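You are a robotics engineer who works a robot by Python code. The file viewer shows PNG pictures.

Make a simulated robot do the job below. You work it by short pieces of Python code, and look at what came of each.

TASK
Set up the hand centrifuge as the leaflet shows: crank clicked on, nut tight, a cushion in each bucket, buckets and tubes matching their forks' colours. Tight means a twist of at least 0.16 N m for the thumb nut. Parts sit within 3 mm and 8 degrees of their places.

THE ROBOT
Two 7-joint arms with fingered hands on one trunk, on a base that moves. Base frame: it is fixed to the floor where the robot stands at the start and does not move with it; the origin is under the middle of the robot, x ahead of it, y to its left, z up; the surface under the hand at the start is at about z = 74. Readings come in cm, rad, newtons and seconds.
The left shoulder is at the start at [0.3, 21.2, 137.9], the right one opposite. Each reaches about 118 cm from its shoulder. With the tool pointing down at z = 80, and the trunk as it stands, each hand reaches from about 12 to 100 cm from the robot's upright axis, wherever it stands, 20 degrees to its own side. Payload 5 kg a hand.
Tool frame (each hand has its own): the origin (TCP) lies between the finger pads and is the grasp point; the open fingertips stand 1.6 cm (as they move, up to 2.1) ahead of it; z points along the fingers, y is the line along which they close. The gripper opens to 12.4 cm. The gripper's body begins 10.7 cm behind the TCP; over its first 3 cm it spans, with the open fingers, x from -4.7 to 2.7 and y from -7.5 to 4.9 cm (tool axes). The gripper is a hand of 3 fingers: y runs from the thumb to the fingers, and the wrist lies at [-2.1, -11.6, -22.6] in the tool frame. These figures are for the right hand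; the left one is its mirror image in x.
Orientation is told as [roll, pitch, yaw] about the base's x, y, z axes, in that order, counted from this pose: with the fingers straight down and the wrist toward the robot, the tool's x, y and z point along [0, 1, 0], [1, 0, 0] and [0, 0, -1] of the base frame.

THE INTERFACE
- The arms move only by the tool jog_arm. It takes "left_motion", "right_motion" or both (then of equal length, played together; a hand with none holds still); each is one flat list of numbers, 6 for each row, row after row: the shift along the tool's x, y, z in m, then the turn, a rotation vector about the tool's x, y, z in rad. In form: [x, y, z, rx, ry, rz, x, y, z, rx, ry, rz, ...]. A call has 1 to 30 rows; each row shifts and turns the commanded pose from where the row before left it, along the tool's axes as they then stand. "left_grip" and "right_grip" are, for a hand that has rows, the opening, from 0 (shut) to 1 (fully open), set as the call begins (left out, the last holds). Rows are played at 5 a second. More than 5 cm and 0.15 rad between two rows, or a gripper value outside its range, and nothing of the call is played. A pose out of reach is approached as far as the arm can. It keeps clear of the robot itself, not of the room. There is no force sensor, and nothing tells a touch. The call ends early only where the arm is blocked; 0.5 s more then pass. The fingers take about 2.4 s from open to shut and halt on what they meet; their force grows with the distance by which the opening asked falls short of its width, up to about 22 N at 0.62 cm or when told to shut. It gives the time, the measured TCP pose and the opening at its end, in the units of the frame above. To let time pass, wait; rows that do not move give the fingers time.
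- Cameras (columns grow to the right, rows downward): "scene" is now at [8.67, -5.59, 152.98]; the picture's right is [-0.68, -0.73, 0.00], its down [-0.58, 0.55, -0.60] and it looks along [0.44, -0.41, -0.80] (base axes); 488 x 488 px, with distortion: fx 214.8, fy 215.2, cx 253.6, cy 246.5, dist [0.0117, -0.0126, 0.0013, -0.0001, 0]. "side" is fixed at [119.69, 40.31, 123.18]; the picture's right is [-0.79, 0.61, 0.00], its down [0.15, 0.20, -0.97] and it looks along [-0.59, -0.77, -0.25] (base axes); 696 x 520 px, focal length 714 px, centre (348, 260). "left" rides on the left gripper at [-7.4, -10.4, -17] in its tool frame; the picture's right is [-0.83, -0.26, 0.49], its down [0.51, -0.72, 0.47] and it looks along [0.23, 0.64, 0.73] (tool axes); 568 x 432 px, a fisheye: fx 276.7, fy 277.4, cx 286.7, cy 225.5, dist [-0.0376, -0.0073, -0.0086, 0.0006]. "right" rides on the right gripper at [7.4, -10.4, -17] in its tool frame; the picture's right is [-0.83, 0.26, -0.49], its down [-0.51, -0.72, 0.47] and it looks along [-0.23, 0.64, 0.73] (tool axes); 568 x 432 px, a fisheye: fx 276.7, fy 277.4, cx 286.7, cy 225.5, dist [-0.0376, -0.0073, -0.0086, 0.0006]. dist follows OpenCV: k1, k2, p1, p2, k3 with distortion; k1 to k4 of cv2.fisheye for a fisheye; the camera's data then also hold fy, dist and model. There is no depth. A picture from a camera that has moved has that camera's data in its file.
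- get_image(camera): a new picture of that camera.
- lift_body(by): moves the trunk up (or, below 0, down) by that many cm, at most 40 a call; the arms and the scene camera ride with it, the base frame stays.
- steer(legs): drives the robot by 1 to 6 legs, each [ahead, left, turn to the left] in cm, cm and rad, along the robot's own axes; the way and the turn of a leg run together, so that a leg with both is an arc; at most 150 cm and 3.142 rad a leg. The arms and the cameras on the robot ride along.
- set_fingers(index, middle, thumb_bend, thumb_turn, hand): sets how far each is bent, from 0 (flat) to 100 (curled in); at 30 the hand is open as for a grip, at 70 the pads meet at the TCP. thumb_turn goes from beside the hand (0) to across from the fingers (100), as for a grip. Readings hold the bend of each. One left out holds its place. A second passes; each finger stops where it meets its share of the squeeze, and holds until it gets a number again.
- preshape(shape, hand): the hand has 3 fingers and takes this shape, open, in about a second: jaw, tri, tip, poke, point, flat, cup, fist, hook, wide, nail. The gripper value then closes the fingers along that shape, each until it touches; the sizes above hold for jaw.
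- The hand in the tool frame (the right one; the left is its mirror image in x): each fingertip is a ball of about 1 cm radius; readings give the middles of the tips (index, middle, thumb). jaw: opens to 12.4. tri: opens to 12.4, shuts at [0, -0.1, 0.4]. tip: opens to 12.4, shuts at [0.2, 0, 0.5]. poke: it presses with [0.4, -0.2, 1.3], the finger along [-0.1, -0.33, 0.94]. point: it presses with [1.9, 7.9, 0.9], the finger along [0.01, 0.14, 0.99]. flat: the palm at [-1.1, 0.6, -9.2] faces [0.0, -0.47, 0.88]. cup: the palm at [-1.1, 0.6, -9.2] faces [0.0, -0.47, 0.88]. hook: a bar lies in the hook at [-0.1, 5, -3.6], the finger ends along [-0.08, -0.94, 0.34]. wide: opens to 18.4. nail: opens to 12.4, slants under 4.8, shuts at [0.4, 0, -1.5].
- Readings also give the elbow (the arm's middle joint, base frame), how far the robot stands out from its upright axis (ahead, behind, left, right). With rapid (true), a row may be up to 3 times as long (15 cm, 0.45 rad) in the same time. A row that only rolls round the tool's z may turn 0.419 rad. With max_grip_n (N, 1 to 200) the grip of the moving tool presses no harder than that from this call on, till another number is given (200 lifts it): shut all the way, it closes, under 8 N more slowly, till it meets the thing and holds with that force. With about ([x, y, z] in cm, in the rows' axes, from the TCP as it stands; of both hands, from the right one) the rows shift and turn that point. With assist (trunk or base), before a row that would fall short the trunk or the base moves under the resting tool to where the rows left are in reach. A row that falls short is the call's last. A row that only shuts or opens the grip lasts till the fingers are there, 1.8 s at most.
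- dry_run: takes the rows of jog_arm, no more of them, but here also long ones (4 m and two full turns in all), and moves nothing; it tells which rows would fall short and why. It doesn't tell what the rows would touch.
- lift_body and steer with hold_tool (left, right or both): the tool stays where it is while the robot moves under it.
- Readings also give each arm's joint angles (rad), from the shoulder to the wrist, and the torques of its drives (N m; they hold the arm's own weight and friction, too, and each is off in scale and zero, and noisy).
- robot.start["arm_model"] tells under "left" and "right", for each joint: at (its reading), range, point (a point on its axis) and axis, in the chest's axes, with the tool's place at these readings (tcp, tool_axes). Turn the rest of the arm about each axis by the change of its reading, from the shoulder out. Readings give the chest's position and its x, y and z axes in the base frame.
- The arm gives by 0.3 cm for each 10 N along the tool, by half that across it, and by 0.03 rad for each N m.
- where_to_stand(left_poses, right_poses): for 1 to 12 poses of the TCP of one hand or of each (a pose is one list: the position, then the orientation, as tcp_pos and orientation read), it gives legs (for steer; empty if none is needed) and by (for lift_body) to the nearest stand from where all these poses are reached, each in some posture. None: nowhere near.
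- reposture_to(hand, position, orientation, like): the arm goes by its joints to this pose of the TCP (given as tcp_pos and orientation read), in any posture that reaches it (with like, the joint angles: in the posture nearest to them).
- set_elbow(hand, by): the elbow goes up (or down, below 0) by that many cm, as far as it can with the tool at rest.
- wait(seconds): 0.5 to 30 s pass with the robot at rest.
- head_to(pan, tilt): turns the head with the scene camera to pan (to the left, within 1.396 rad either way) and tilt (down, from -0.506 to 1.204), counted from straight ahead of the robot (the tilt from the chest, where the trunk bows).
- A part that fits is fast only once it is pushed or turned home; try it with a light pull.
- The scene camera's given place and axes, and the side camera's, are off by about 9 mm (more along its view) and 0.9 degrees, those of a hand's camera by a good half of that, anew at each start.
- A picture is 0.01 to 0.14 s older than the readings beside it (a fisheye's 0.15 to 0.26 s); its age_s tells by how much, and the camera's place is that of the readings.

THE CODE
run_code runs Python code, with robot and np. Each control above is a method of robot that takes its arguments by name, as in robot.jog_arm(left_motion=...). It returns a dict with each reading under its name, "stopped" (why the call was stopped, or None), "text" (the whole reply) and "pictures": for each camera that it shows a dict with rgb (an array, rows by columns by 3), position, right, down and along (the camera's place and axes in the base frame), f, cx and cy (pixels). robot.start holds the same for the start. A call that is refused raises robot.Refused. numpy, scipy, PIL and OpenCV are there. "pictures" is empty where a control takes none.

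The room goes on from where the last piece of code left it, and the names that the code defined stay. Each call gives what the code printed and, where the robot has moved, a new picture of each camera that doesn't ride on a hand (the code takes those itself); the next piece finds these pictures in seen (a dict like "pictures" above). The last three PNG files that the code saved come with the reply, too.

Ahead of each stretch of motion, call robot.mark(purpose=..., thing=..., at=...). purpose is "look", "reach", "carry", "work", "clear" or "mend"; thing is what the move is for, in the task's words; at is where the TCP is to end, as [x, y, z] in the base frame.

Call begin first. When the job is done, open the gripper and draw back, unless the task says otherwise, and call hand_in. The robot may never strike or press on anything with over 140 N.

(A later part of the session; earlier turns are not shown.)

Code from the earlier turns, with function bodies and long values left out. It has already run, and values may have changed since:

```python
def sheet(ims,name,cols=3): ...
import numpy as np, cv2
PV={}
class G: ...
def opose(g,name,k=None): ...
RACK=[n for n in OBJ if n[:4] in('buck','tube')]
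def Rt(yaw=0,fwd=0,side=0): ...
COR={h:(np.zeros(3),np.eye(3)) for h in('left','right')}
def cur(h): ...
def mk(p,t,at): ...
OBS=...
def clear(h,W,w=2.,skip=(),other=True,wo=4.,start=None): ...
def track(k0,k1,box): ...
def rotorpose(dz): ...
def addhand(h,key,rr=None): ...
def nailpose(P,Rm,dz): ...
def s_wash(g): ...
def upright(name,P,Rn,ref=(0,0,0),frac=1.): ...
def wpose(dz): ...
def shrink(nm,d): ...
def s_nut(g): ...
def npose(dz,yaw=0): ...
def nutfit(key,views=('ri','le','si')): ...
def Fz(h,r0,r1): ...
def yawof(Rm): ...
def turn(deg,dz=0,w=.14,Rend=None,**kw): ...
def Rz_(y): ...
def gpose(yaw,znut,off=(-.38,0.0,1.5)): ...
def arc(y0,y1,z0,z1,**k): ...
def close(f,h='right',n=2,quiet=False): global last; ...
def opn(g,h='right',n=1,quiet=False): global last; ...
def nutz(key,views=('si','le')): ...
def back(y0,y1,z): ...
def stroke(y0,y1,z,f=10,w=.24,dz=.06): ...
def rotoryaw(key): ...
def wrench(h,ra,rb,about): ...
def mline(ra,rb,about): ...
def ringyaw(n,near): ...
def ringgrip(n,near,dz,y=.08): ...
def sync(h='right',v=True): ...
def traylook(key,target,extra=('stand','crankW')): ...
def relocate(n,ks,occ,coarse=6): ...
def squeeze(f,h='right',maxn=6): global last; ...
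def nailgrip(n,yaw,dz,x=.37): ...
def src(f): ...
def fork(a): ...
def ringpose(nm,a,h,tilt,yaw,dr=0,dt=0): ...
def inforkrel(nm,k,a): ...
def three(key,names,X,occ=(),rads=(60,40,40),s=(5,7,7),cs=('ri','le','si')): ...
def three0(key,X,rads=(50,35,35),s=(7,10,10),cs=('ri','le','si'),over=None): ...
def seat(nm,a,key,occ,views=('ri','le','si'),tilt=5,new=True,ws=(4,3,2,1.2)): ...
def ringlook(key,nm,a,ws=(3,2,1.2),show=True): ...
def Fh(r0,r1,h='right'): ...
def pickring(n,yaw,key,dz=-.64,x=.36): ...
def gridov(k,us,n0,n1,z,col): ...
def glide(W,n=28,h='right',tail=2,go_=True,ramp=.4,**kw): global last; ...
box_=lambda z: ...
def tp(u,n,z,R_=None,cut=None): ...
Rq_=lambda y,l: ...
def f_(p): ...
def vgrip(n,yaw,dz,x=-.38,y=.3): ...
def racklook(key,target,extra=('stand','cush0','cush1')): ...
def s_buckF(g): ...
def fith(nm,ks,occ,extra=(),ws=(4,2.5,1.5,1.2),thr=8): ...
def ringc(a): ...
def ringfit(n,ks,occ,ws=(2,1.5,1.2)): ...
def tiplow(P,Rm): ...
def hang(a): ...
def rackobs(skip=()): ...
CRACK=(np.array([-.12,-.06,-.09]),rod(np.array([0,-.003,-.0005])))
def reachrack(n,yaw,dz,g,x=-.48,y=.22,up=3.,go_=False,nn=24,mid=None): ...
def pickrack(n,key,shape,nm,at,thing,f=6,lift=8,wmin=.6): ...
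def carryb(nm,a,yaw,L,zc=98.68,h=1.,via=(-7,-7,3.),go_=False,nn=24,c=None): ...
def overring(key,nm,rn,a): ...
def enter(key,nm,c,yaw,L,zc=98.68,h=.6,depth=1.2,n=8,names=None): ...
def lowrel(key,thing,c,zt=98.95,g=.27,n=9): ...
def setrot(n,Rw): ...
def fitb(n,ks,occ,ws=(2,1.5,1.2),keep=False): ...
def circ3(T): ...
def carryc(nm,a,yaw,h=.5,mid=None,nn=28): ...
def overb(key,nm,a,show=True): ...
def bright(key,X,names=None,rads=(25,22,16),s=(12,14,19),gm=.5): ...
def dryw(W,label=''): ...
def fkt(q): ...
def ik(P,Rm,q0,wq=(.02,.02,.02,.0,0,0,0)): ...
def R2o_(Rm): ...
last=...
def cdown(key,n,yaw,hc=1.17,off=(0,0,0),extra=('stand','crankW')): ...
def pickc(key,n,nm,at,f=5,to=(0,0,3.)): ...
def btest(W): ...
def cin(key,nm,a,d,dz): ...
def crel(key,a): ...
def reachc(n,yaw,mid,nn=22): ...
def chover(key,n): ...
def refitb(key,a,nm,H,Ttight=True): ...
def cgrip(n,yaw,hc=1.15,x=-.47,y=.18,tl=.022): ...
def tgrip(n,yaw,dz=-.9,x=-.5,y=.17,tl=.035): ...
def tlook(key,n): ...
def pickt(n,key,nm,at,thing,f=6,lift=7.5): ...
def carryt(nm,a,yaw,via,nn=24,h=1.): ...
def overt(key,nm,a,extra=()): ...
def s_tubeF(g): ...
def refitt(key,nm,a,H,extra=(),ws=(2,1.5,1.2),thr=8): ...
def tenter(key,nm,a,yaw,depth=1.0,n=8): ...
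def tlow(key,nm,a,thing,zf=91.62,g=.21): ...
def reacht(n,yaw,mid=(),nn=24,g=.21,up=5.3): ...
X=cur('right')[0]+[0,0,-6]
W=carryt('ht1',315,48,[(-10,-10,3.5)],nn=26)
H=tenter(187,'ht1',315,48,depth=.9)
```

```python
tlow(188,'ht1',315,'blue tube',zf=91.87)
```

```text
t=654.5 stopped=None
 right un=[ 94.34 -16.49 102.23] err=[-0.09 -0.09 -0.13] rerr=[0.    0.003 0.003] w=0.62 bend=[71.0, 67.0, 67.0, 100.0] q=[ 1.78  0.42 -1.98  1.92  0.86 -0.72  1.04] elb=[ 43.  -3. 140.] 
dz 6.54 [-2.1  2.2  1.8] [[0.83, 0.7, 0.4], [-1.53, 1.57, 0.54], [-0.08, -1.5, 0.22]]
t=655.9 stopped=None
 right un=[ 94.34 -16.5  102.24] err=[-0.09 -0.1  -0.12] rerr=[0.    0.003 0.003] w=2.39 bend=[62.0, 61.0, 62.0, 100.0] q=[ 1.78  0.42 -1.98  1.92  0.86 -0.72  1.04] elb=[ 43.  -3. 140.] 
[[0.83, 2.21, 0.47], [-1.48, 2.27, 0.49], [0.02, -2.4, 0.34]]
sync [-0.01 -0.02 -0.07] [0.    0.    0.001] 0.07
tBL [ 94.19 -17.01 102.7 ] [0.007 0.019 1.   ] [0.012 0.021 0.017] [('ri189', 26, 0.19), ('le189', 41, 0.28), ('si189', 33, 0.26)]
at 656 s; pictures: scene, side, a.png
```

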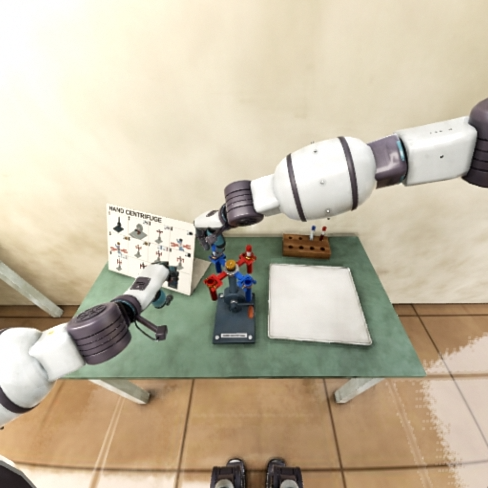

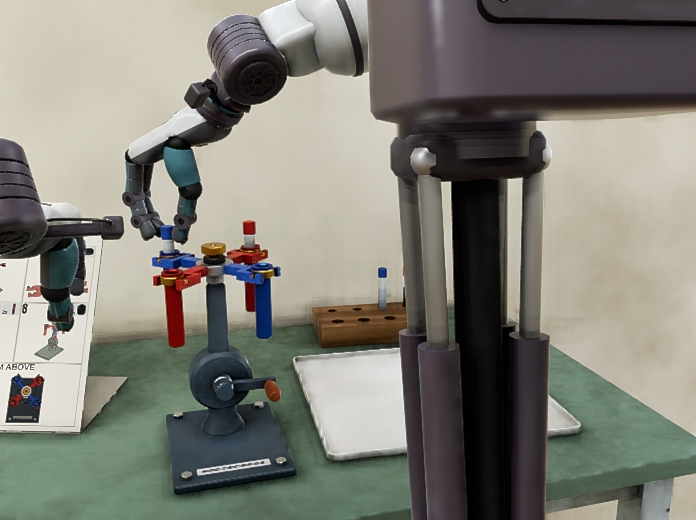

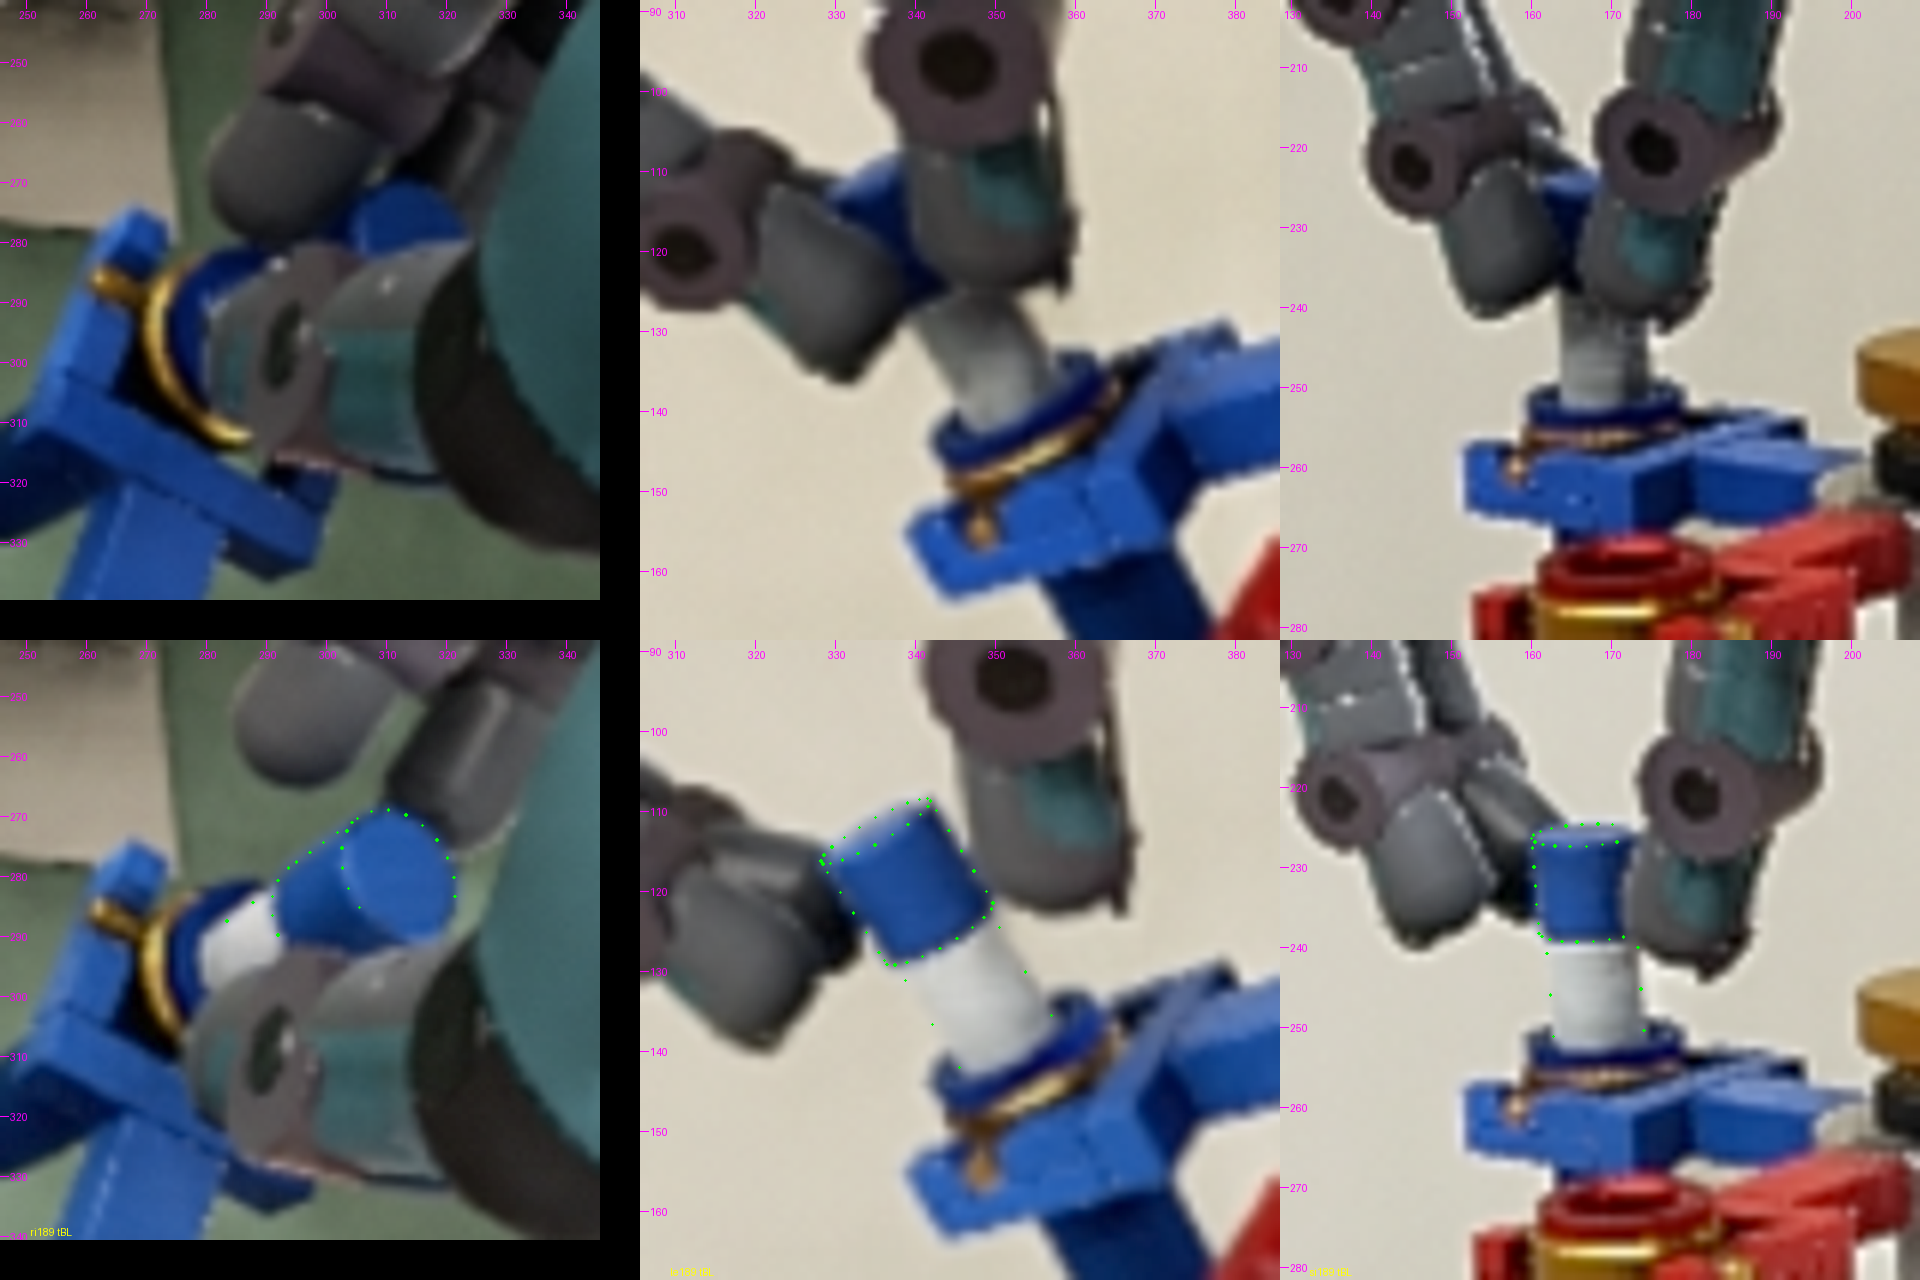

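```python
W=reacht('tube2',40,mid=[(np.array([80.,-27,106.5]),Rt(44),8)],nn=27)
```

```text
{'column': (2.7, 10, [94.0, -16.0, 102.0]), 'rack': (2.0, 11, [54.0, -46.0, 85.0]), 'rotor': (1.5, 10, [94.0, -16.0, 102.0]), 'hang': (1.9, 10, [94.0, -16.0, 102.0]), 'tubes': (0.3, 5, [94.0, -16.0, 103.0]), 'wall': (3.6, 9, [54.0, -46.0, 85.0])}
{'column': (5.8, 10, [93.0, -17.0, 107.0]), 'rack': (2.0, 11, [54.0, -46.0, 85.0]), 'rotor': (6.8, 10, [94.0, -17.0, 107.0]), 'hang': (6.7, 10, [94.0, -16.0, 108.0]), 'tubes': (3.2, 0, [92.0, -18.0, 107.0]), 'wall': (3.6, 9, [54.0, -46.0, 85.0])}
max step [3.67  0.017] every row is in reach
branch every row is in reach
at 656 s; pictures: scene, side
```

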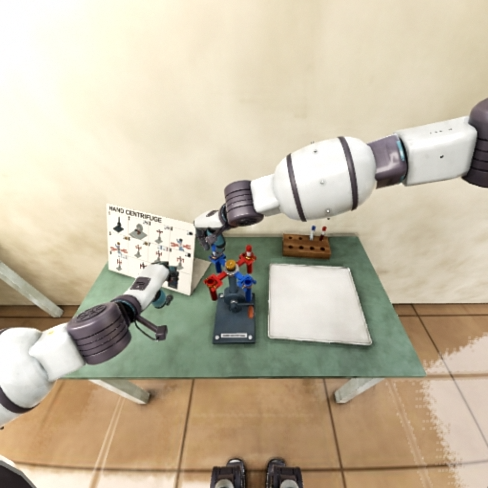

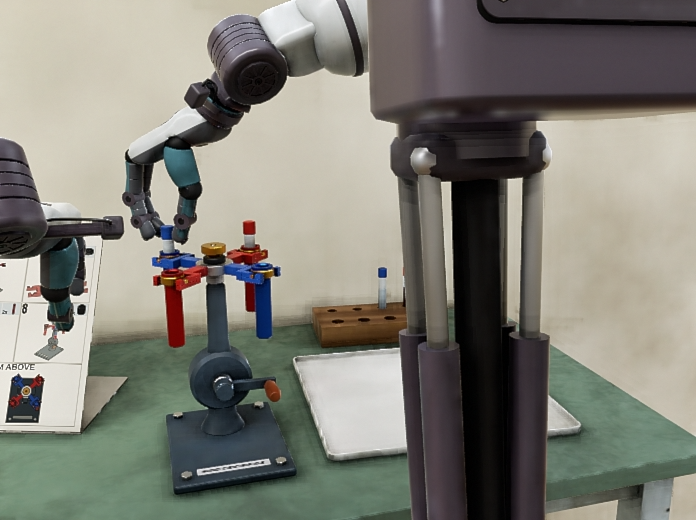

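```python
Pg,Rg=tgrip('tube2',40,x=-.46,y=.2,tl=.05);W=W[:2]+[(Pg+[0,0,7.5],Rg,5),(Pg+[0,0,2.5],Rg,.5),(Pg,Rg)]
mk('reach','blue tube',W[-1][0])
glide(W,n=27,tail=3)
tlook(190,'tube2')
```

```text
t=662.4 stopped=None
 right un=[ 53.59 -45.88  85.49] err=[-0.06 -0.04  0.01] rerr=[0.001 0.002 0.003] w=2.39 bend=[61.0, 61.0, 62.0, 100.0] q=[ 1.37  0.56 -1.7   0.81  2.08 -0.59 -0.78] elb=[ 37.   3. 124.] 
T [-0.011 -0.075 -0.054 -0.    -0.     0.   ] {'tube2': [-0.44, 0.16, -0.48], 'tube3': [-3.96, -3.4, -0.63]}
cap in tool [-0.44  0.11  0.42] [[0.83, 2.21, 0.47], [-1.48, 2.27, 0.49], [0.02, -2.4, 0.34]]
at 662 s; pictures: scene, side, a.png
```

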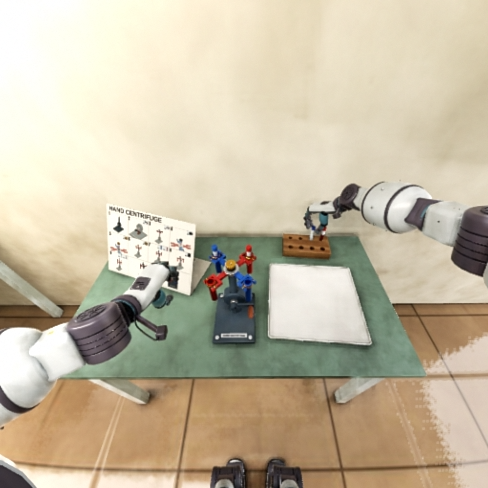

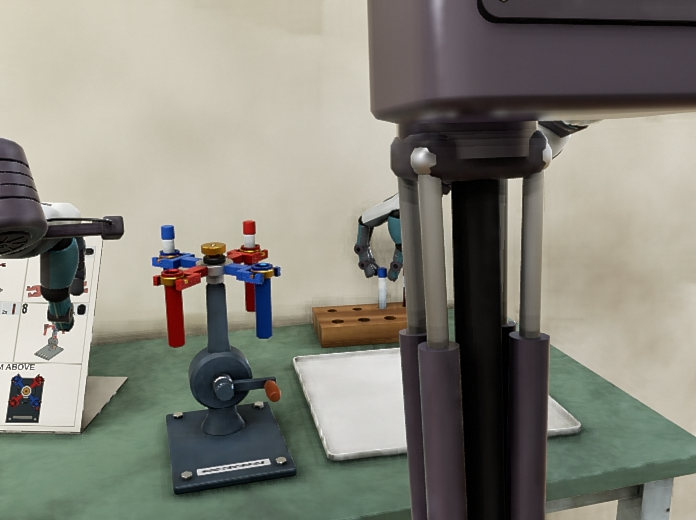

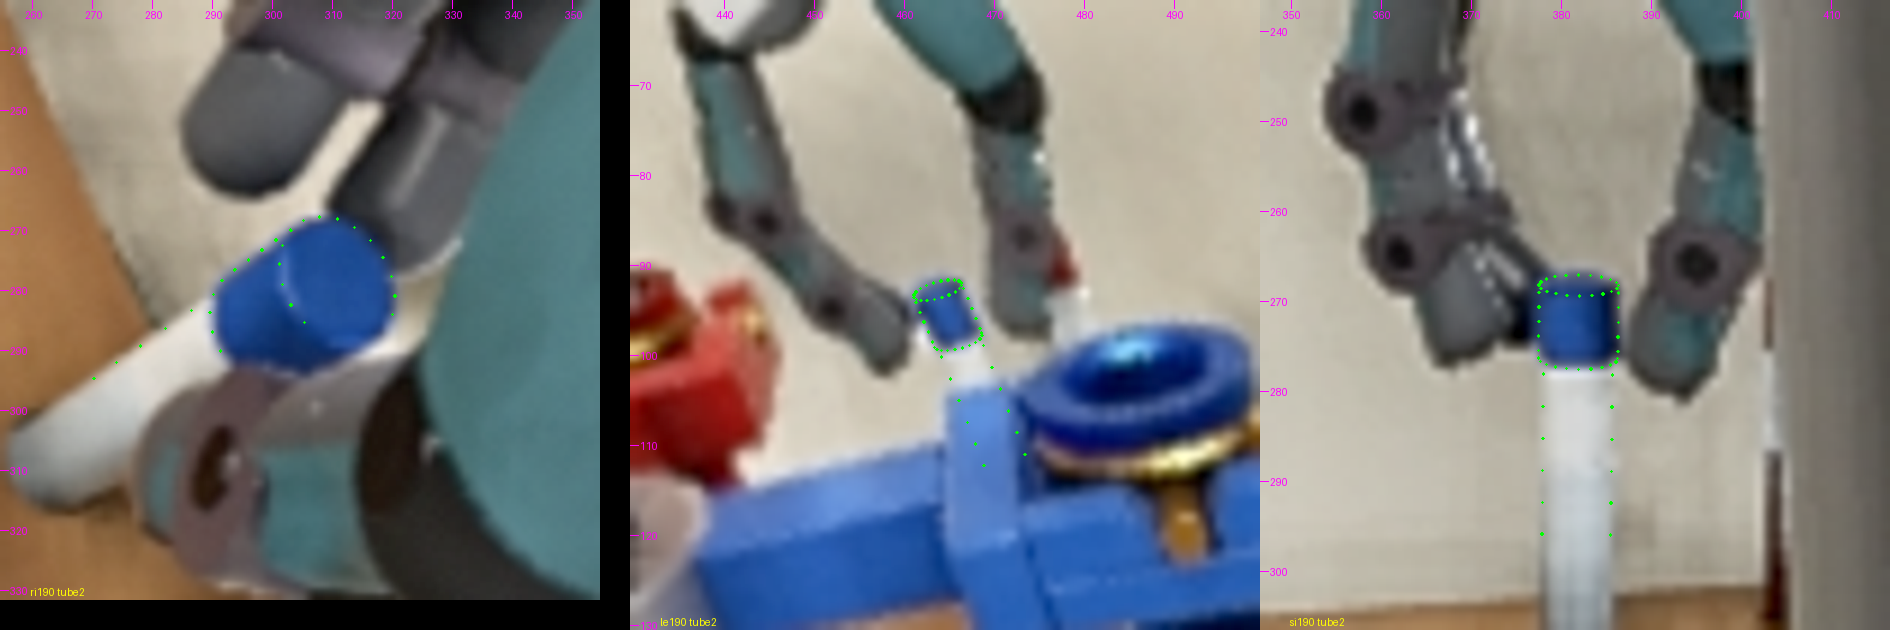

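```python
H=pickt('tube2',191,'ht2',[83.5,-5.5,102.2],'blue tube')
fith('ht2',['ri191','si191'],[H],ws=(3,2,1.5,1.2),thr=6)
X=cur('right')[0]+[0,0,-6]
sheet(three(191,['ht2'],X,occ=[H],rads=(60,45,45),s=(5,7,7)),'a.png',3)
W=carryt('ht2',135,48,[(-11,-8,3.5)],nn=27)
clear('right',[(W[-1][0]-[0,0,8.5],W[-1][1])],w=2.7,start=W[-1])
```

```text
squeeze [0.7, 0.69] 664.5 [[0.69, 0.99, 0.52], [-1.63, 1.38, 0.46], [-0.06, -1.55, 0.38]]
circle [-0.67  0.01] 1.67
sync [0.06 0.05 0.  ] [-0. -0. -0.] 0.09
t=667.0 stopped=None
 right un=[ 53.57 -45.95  93.02] err=[-0.13 -0.15  0.04] rerr=[0.001 0.002 0.004] w=0.60 bend=[70.0, 67.0, 67.0, 100.0] q=[ 1.49  0.64 -1.74  0.96  2.01 -0.62 -0.63] elb=[ 34.   3. 129.] 
[[0.69, 0.99, 0.52], [-1.63, 1.38, 0.46], [-0.11, -1.61, 0.39]] (array([-0.67, -0.01]), 1.69)
ht2 [-0.556  0.082 -0.48  -0.022  0.013  0.   ] [0.031 0.036 0.036 0.004 0.003 0.   ] axis [-0.015  0.024 -1.   ] [] [('ri191', 32, 0.21), ('si191', 50, 0.21)]
{'rack': (6.3, 10, [54.0, -46.0, 93.0]), 'wall': (3.7, 9, [54.0, -46.0, 93.0])}
max step [3.465 0.013] every row is in reach
foot {'rotor': 3.3, 'column': 5.9, 'hang': 2.5, 'rack': 3.6, 'tubes': 7.1}
branch every row is in reach
True
{'column': (3.1, 5, [84.0, -5.0, 102.0]), 'rotor': (1.8, 5, [84.0, -5.0, 102.0]), 'hang': (1.9, 10, [84.0, -5.0, 102.0]), 'tubes': (6.6, 6, [84.0, -5.0, 102.0])}
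at 667 s; pictures: scene, side, a.png
```

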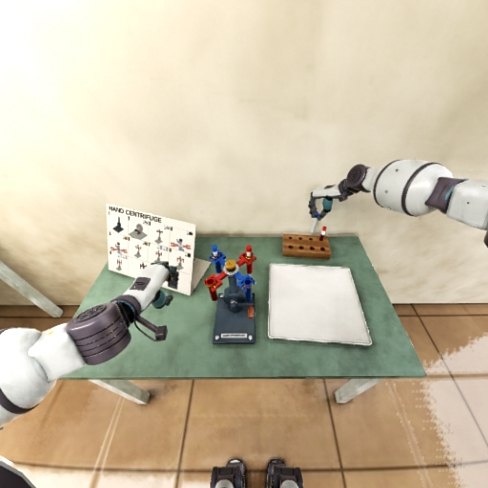

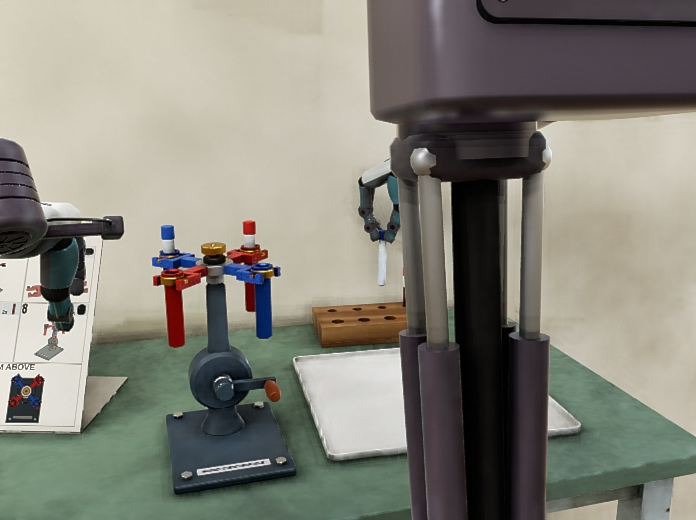

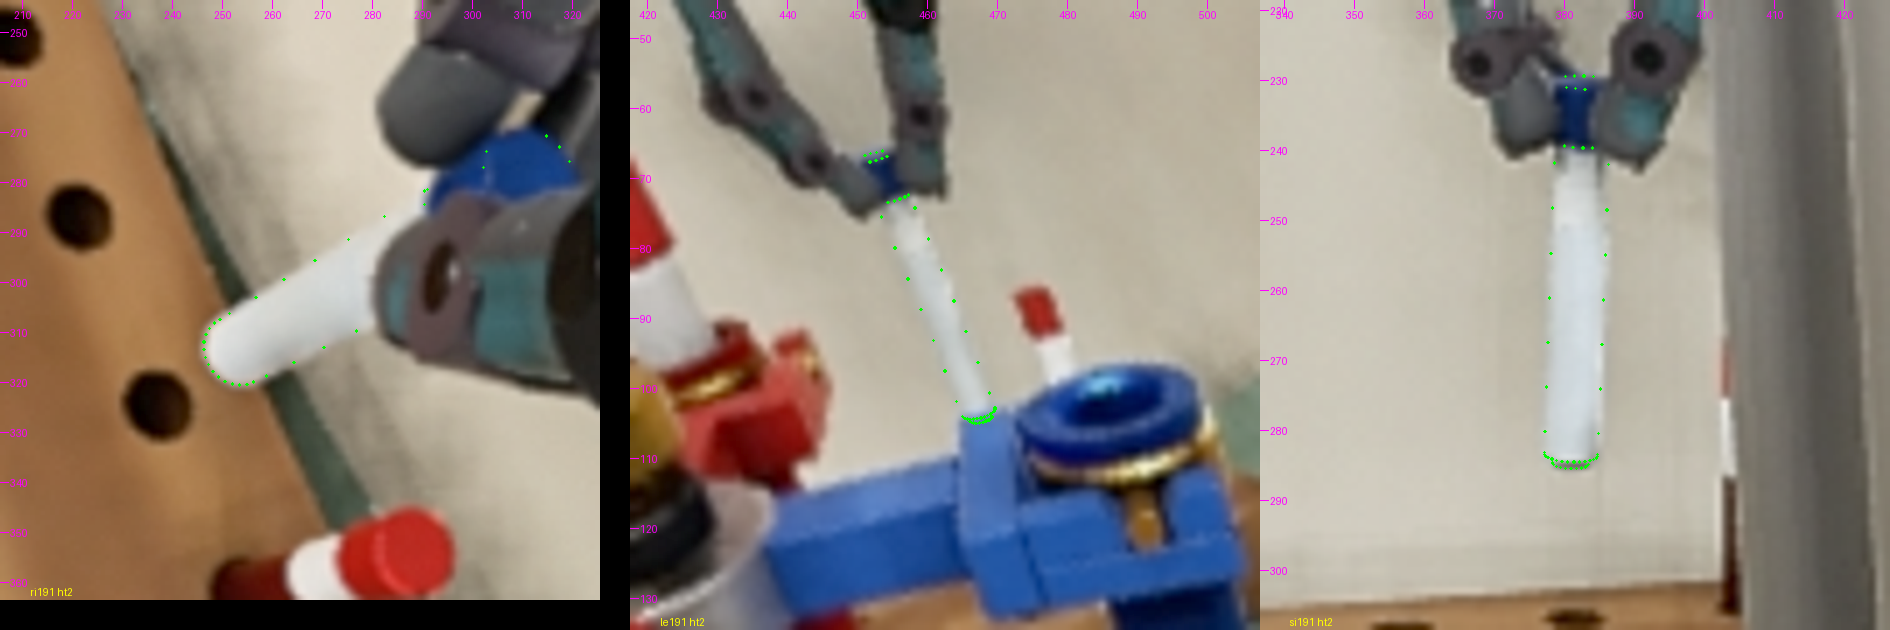

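```python
glide(W,n=27,tail=3);print(last['right_fingertips'],circ3(last['right_fingertips']))
H=overt(192,'ht2',135)
```

```text
t=673.8 stopped=None
 right un=[ 83.63  -5.34 110.75] err=[0.02 0.04 0.01] rerr=[ 0.002 -0.005 -0.002] w=0.55 bend=[70.0, 67.0, 68.0, 100.0] q=[ 1.93  0.7  -1.96  2.31  0.95 -0.85  1.04] elb=[ 31.   5. 146.] 
[[0.92, 1.0, 0.44], [-1.53, 1.44, 0.48], [0.0, -1.62, 0.36]] (array([-0.52,  0.03]), 1.73)
ht2 [-0.527  0.162 -0.448 -0.019  0.022  0.   ] T [ 0.002  0.066 -0.091  0.001  0.004  0.001] [('ri', 34, 0.17), ('le', 38, 0.37), ('si', 47, 0.34)]
foot [ 83.39  -5.82 100.26] axis [-0.004 -0.008  1.   ] mouth [83.25 -5.87 99.26] diff [0.14 0.04 1.  ] tl 10.89
at 674 s; pictures: scene, side, a.png
```

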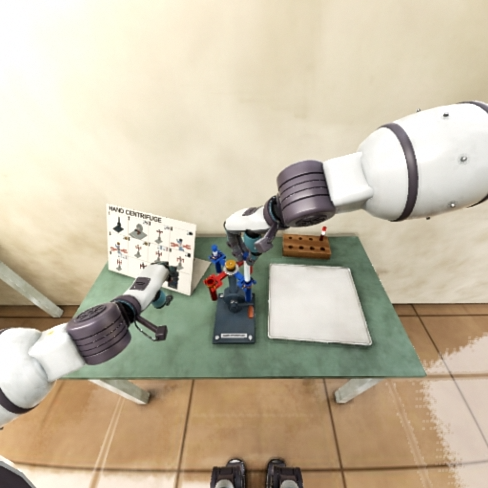

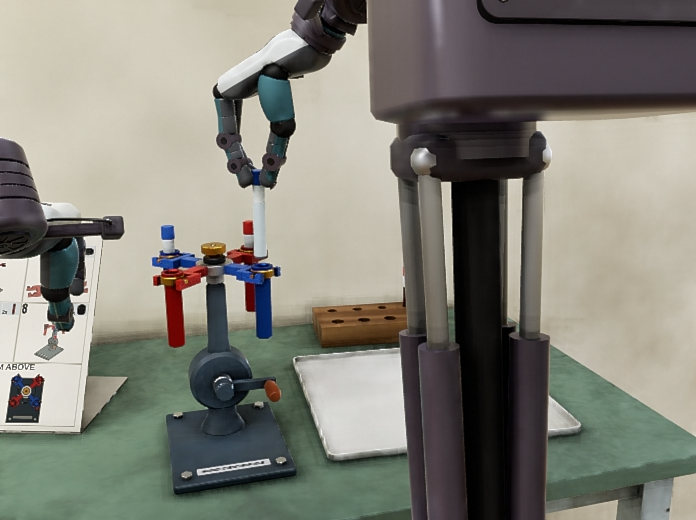

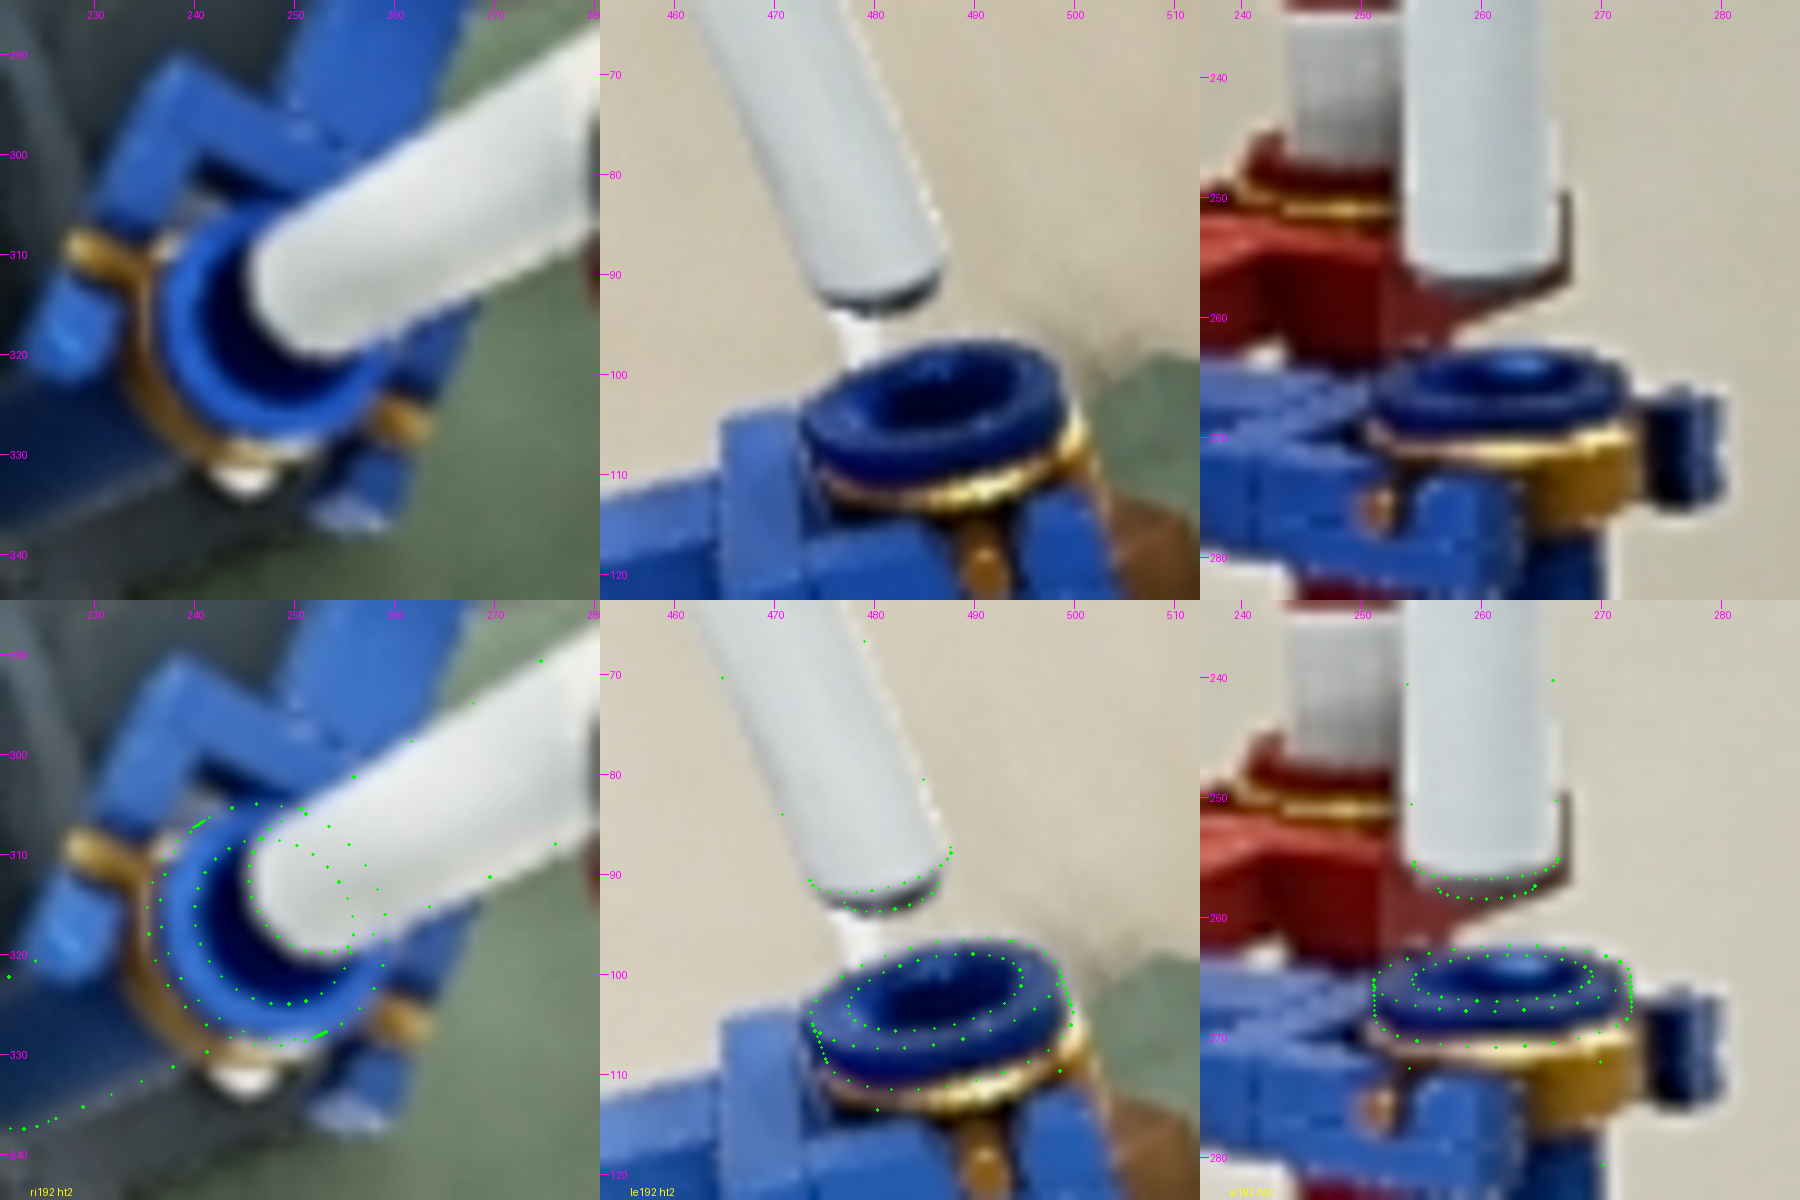

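```python
PV['bFR.0']=83.27;PV['bFR.1']=-5.91
H=tenter(193,'ht2',135,48,depth=.9)
```

```text
cor right [-0.021 -0.042 -0.057] [ 0.003  0.    -0.   ]
t=675.9 stopped=None
 right un=[ 83.4   -5.54 108.78] err=[-0.13 -0.16 -0.06] rerr=[ 0.001 -0.008 -0.001] w=0.75 bend=[70.0, 67.0, 67.0, 100.0] q=[ 1.89  0.7  -1.96  2.31  0.88 -0.85  1.05] elb=[ 31.   5. 144.] 
[-1.7  1.5  1.8] [[0.79, 0.96, 0.52], [-1.53, 1.44, 0.48], [-0.01, -1.51, 0.27]]
at 676 s; pictures: scene, side, a.png
```

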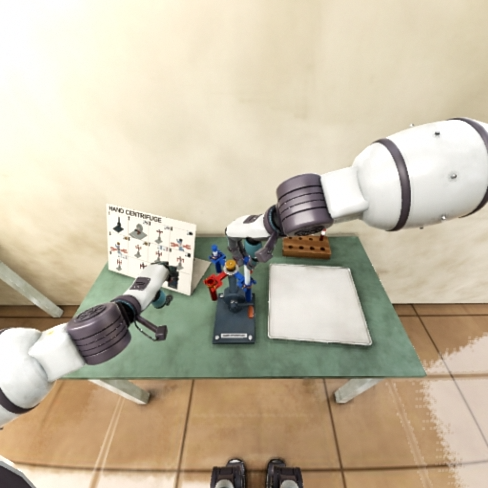

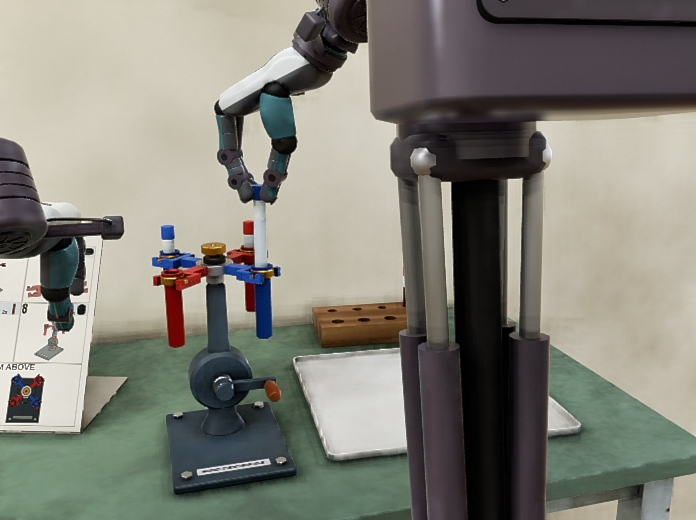

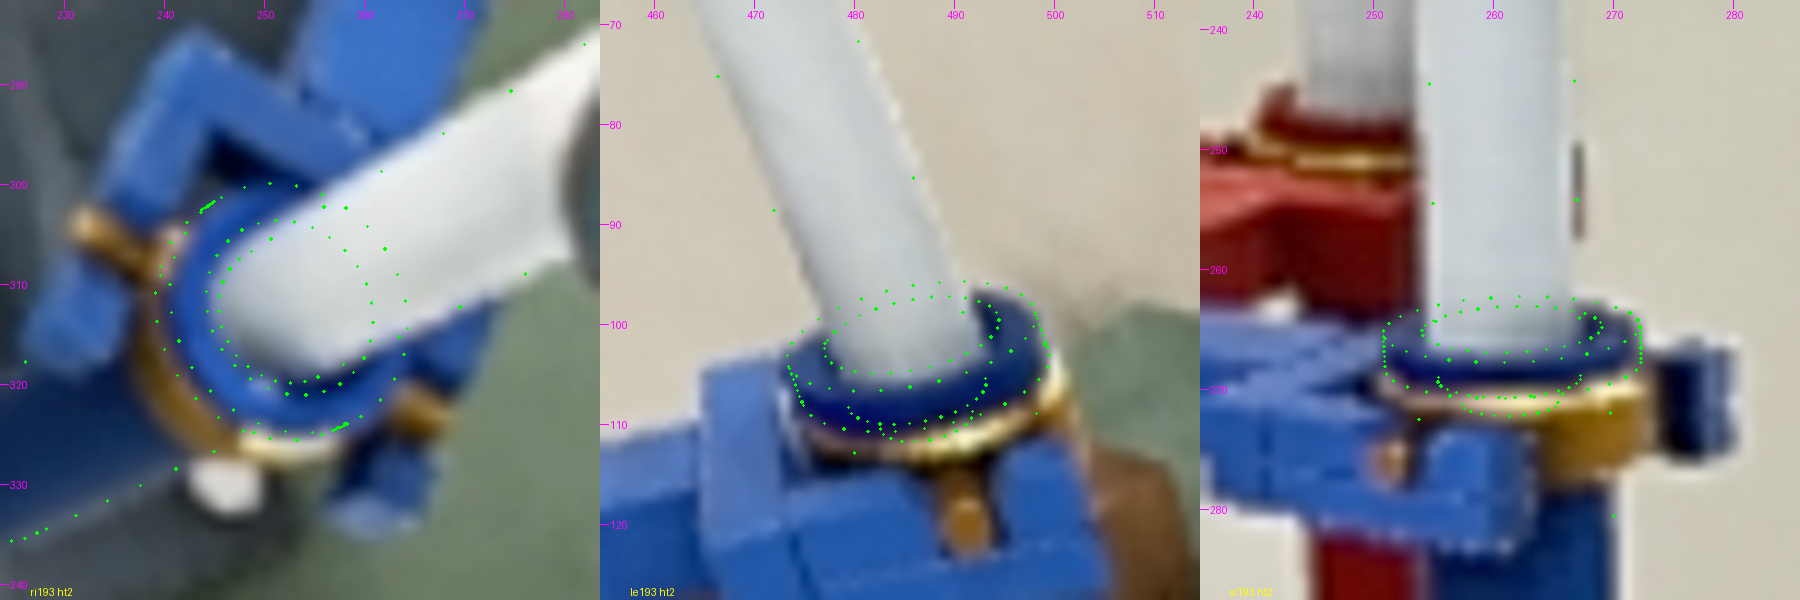

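```python
tlow(194,'ht2',135,'blue tube',zf=91.85)
W=reacht('tube3',38,mid=[(np.array([71.,-16,106.5]),Rt(42),8)],nn=27)
```

```text
t=678.4 stopped=None
 right un=[ 83.6   -5.35 102.25] err=[ 0.08  0.03 -0.08] rerr=[ 0.001 -0.008 -0.001] w=0.76 bend=[70.0, 67.0, 67.0, 100.0] q=[ 1.77  0.68 -2.01  2.27  0.72 -0.83  1.11] elb=[ 31.   4. 140.] 
dz 6.51 [-2.8  2.8  3. ] [[0.79, 0.96, 0.52], [-1.53, 1.44, 0.48], [-0.01, -1.51, 0.27]]
t=679.8 stopped=None
 right un=[ 83.61  -5.34 102.26] err=[ 0.08  0.04 -0.07] rerr=[ 0.001 -0.008 -0.001] w=2.61 bend=[62.0, 61.0, 62.0, 100.0] q=[ 1.77  0.68 -2.01  2.27  0.72 -0.83  1.11] elb=[ 31.   4. 140.] 
[[0.83, 2.22, 0.49], [-1.59, 2.26, 0.58], [-0.01, -2.44, 0.43]]
sync [-0.01 -0.07  0.03] [-0. -0.  0.] 0.09
tFR [ 83.35  -5.78 102.69] [-0.005  0.02   1.   ] [0.011 0.014 0.012] [('ri195', 28, 0.2), ('le195', 46, 0.34), ('si195', 46, 0.27)]
Traceback (most recent call last):
  File "code275", line 2, in <module>
    W=reacht('tube3',38,mid=[(np.array([71.,-16,106.5]),Rt(42),8)],nn=27)
  File "code265", line 4, in reacht
    clear('right',W,w=g*12.4);clear('right',W[1:],w=g*12.4,start=W[0][:2]);glide(W,n=nn,go_=False)
    ~~~~~^^^^^^^^^^^^^^^^^^^^
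  File "code30", line 16, in clear
    X=P+S[:,:3]@Rm.T;c={n:np.min([segd(X,a,b)-r_ for a,b,r_ in o],0)-S[:,3] for n,o in OBS.items() if n not in skip}
                          ~~~~~~^^^^^^^^^^^^^^^^^^^^^^^^^^^^^^^^^^^^
ValueError: zero-size array to reduction operation minimum which has no identity
at 680 s; pictures: scene, side, a.png
```

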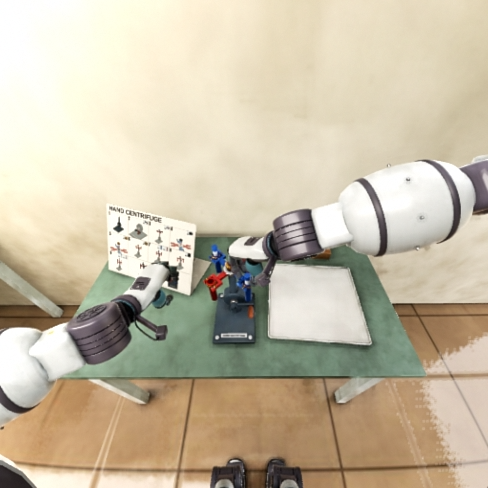

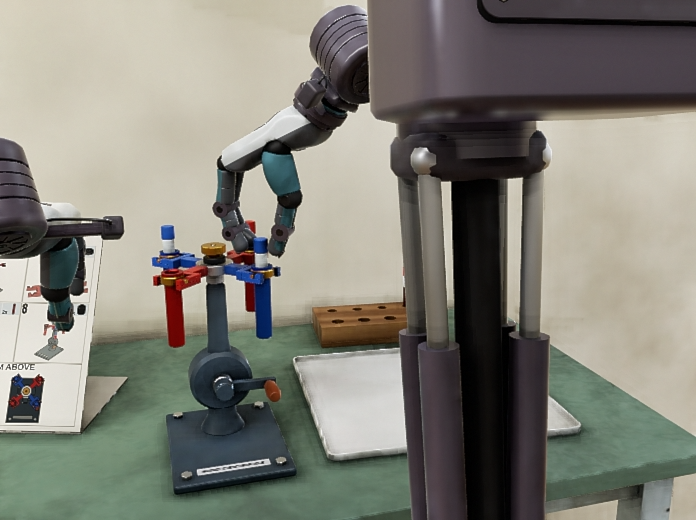

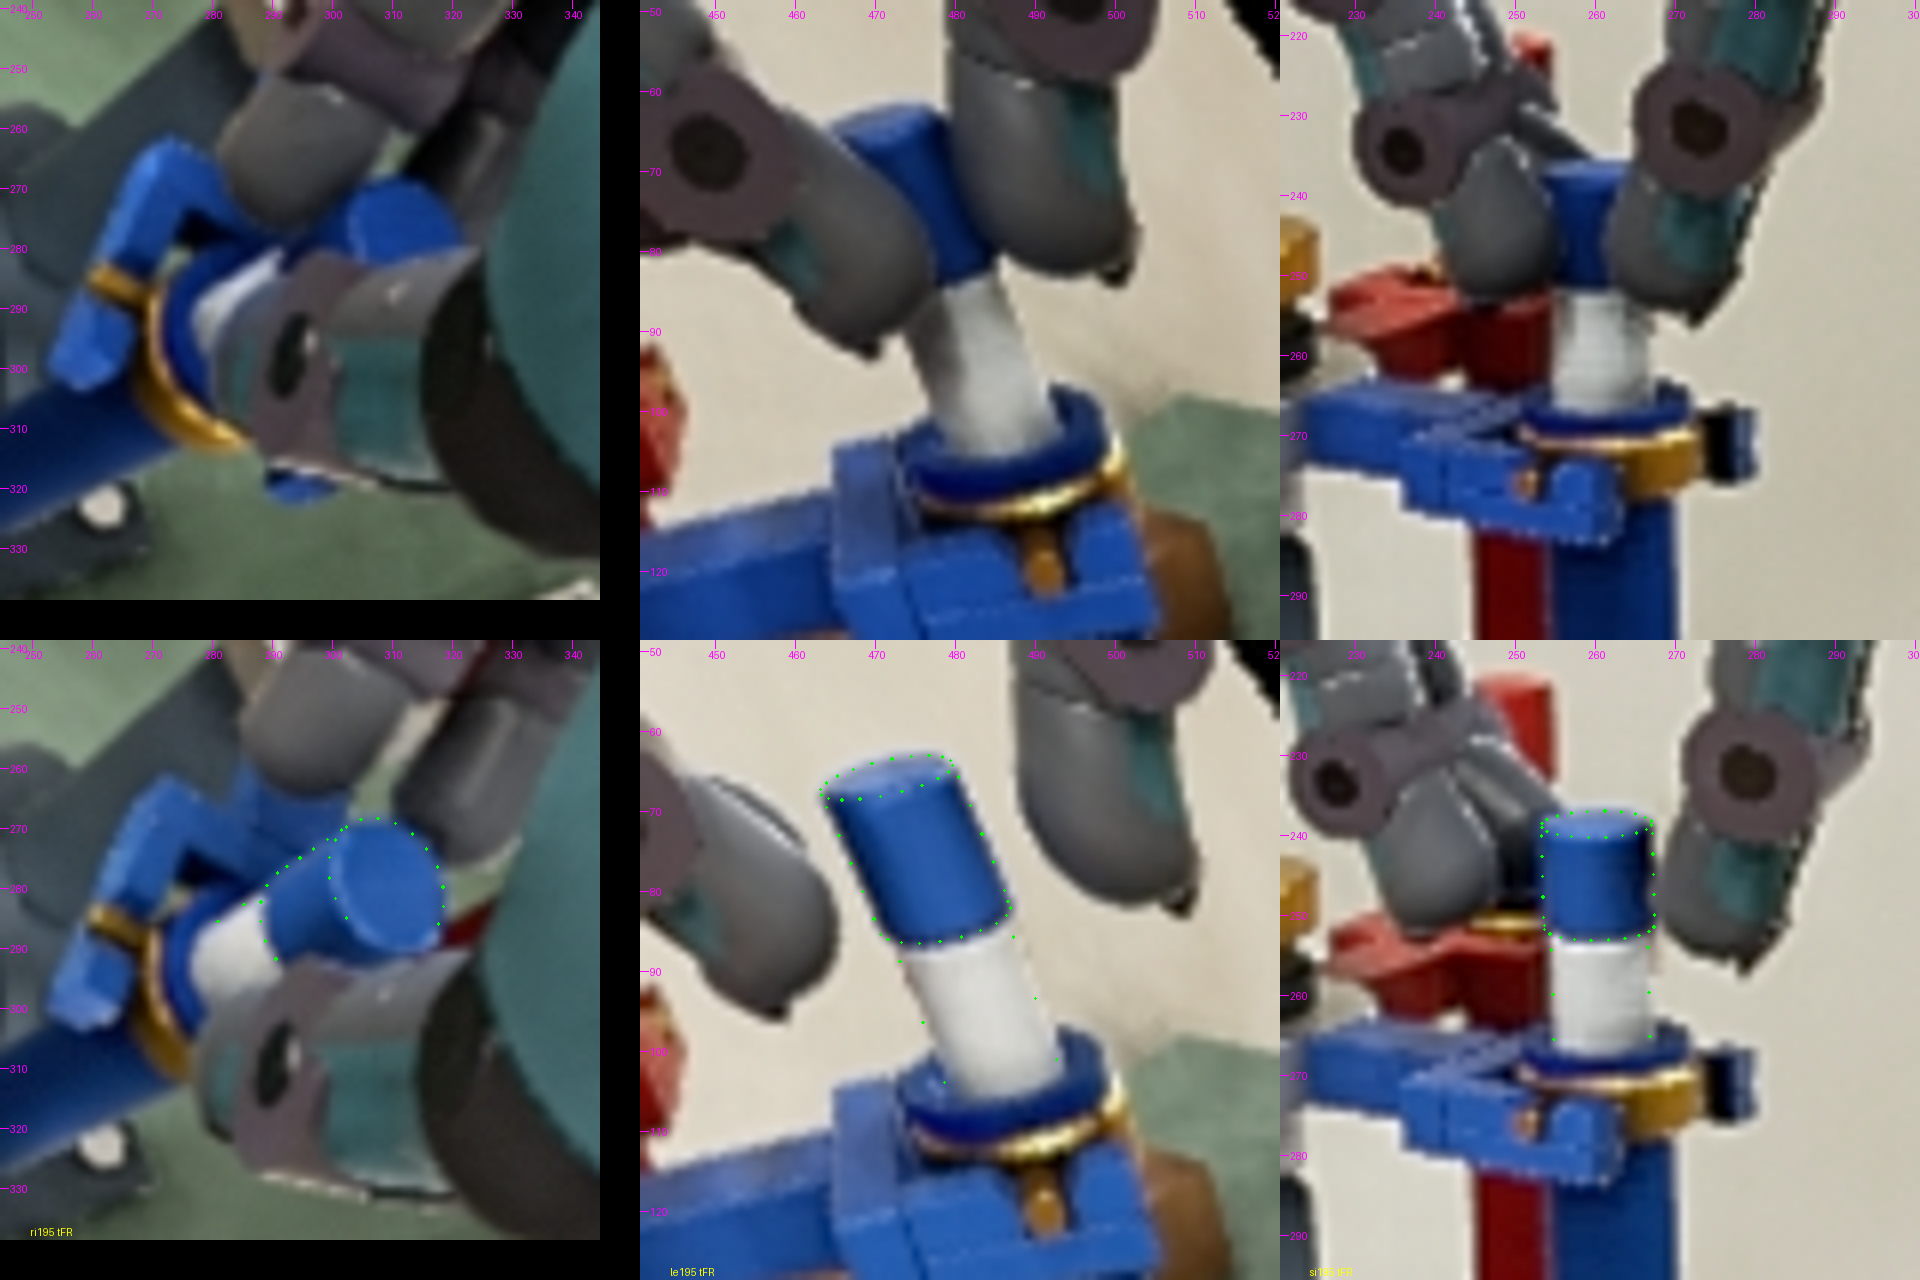

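```python
def rackobs(skip=()):
    g=G();OBS['rack']=[(opose(g,n)[0]-[0,0,6],opose(g,n)[0]-[0,0,.6],.86) for n in RACK if n not in skip]+[(np.array([65,-44,75.]),np.array([47,-42.5,75.]),3.2)]
def reacht(n,yaw,mid=(),nn=24,g=.21,up=5.3):
    COR['right']=CRACK;rackobs((n,));P,Rc=cur('right');Pg,Rg=tgrip(n,yaw,x=-.46,y=.2,tl=.05)
    W=[(P+[0,0,up],Rc,2.5)]+list(mid)+[(Pg+[0,0,7.5],Rg,5),(Pg+[0,0,2.5],Rg,.5),(Pg,Rg)]
    clear('right',W[1:],w=g*12.4,start=W[0][:2]);glide(W,n=nn,go_=False)
    assert btest(W+[(Pg+[0,0,10],Rg),(np.array([80,-22,113.]),Rt(45))]);return W
W=reacht('tube3',38,mid=[(np.array([71.,-16,106.5]),Rt(42),8)],nn=27)
mk('reach','red tube',W[-1][0])
glide(W,n=27,tail=3)
tlook(196,'tube3')
```

```text
{'column': (6.4, 5, [83.0, -6.0, 108.0]), 'rack': (5.6, 10, [49.0, -45.0, 85.0]), 'rotor': (7.0, 0, [82.0, -6.0, 107.0]), 'hang': (6.8, 0, [81.0, -7.0, 107.0]), 'tubes': (3.2, 0, [82.0, -7.0, 107.0]), 'wall': (4.0, 9, [49.0, -45.0, 85.0])}
max step [3.829 0.022] every row is in reach
branch every row is in reach
t=686.7 stopped=None
 right un=[ 48.77 -45.32  85.32] err=[ 0.1   0.08 -0.16] rerr=[-0.002  0.001 -0.001] w=2.63 bend=[62.0, 62.0, 62.0, 100.0] q=[ 1.37  0.61 -1.7   0.8   2.13 -0.6  -0.82] elb=[ 35.   4. 125.] 
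T [-0.111 -0.102  0.089  0.    -0.    -0.   ] {'tube3': [-0.47, 0.24, -0.41]}
cap in tool [-0.47  0.2   0.49] [[0.83, 2.22, 0.49], [-1.59, 2.26, 0.58], [-0.01, -2.44, 0.43]]
at 687 s; pictures: scene, side, a.png
```

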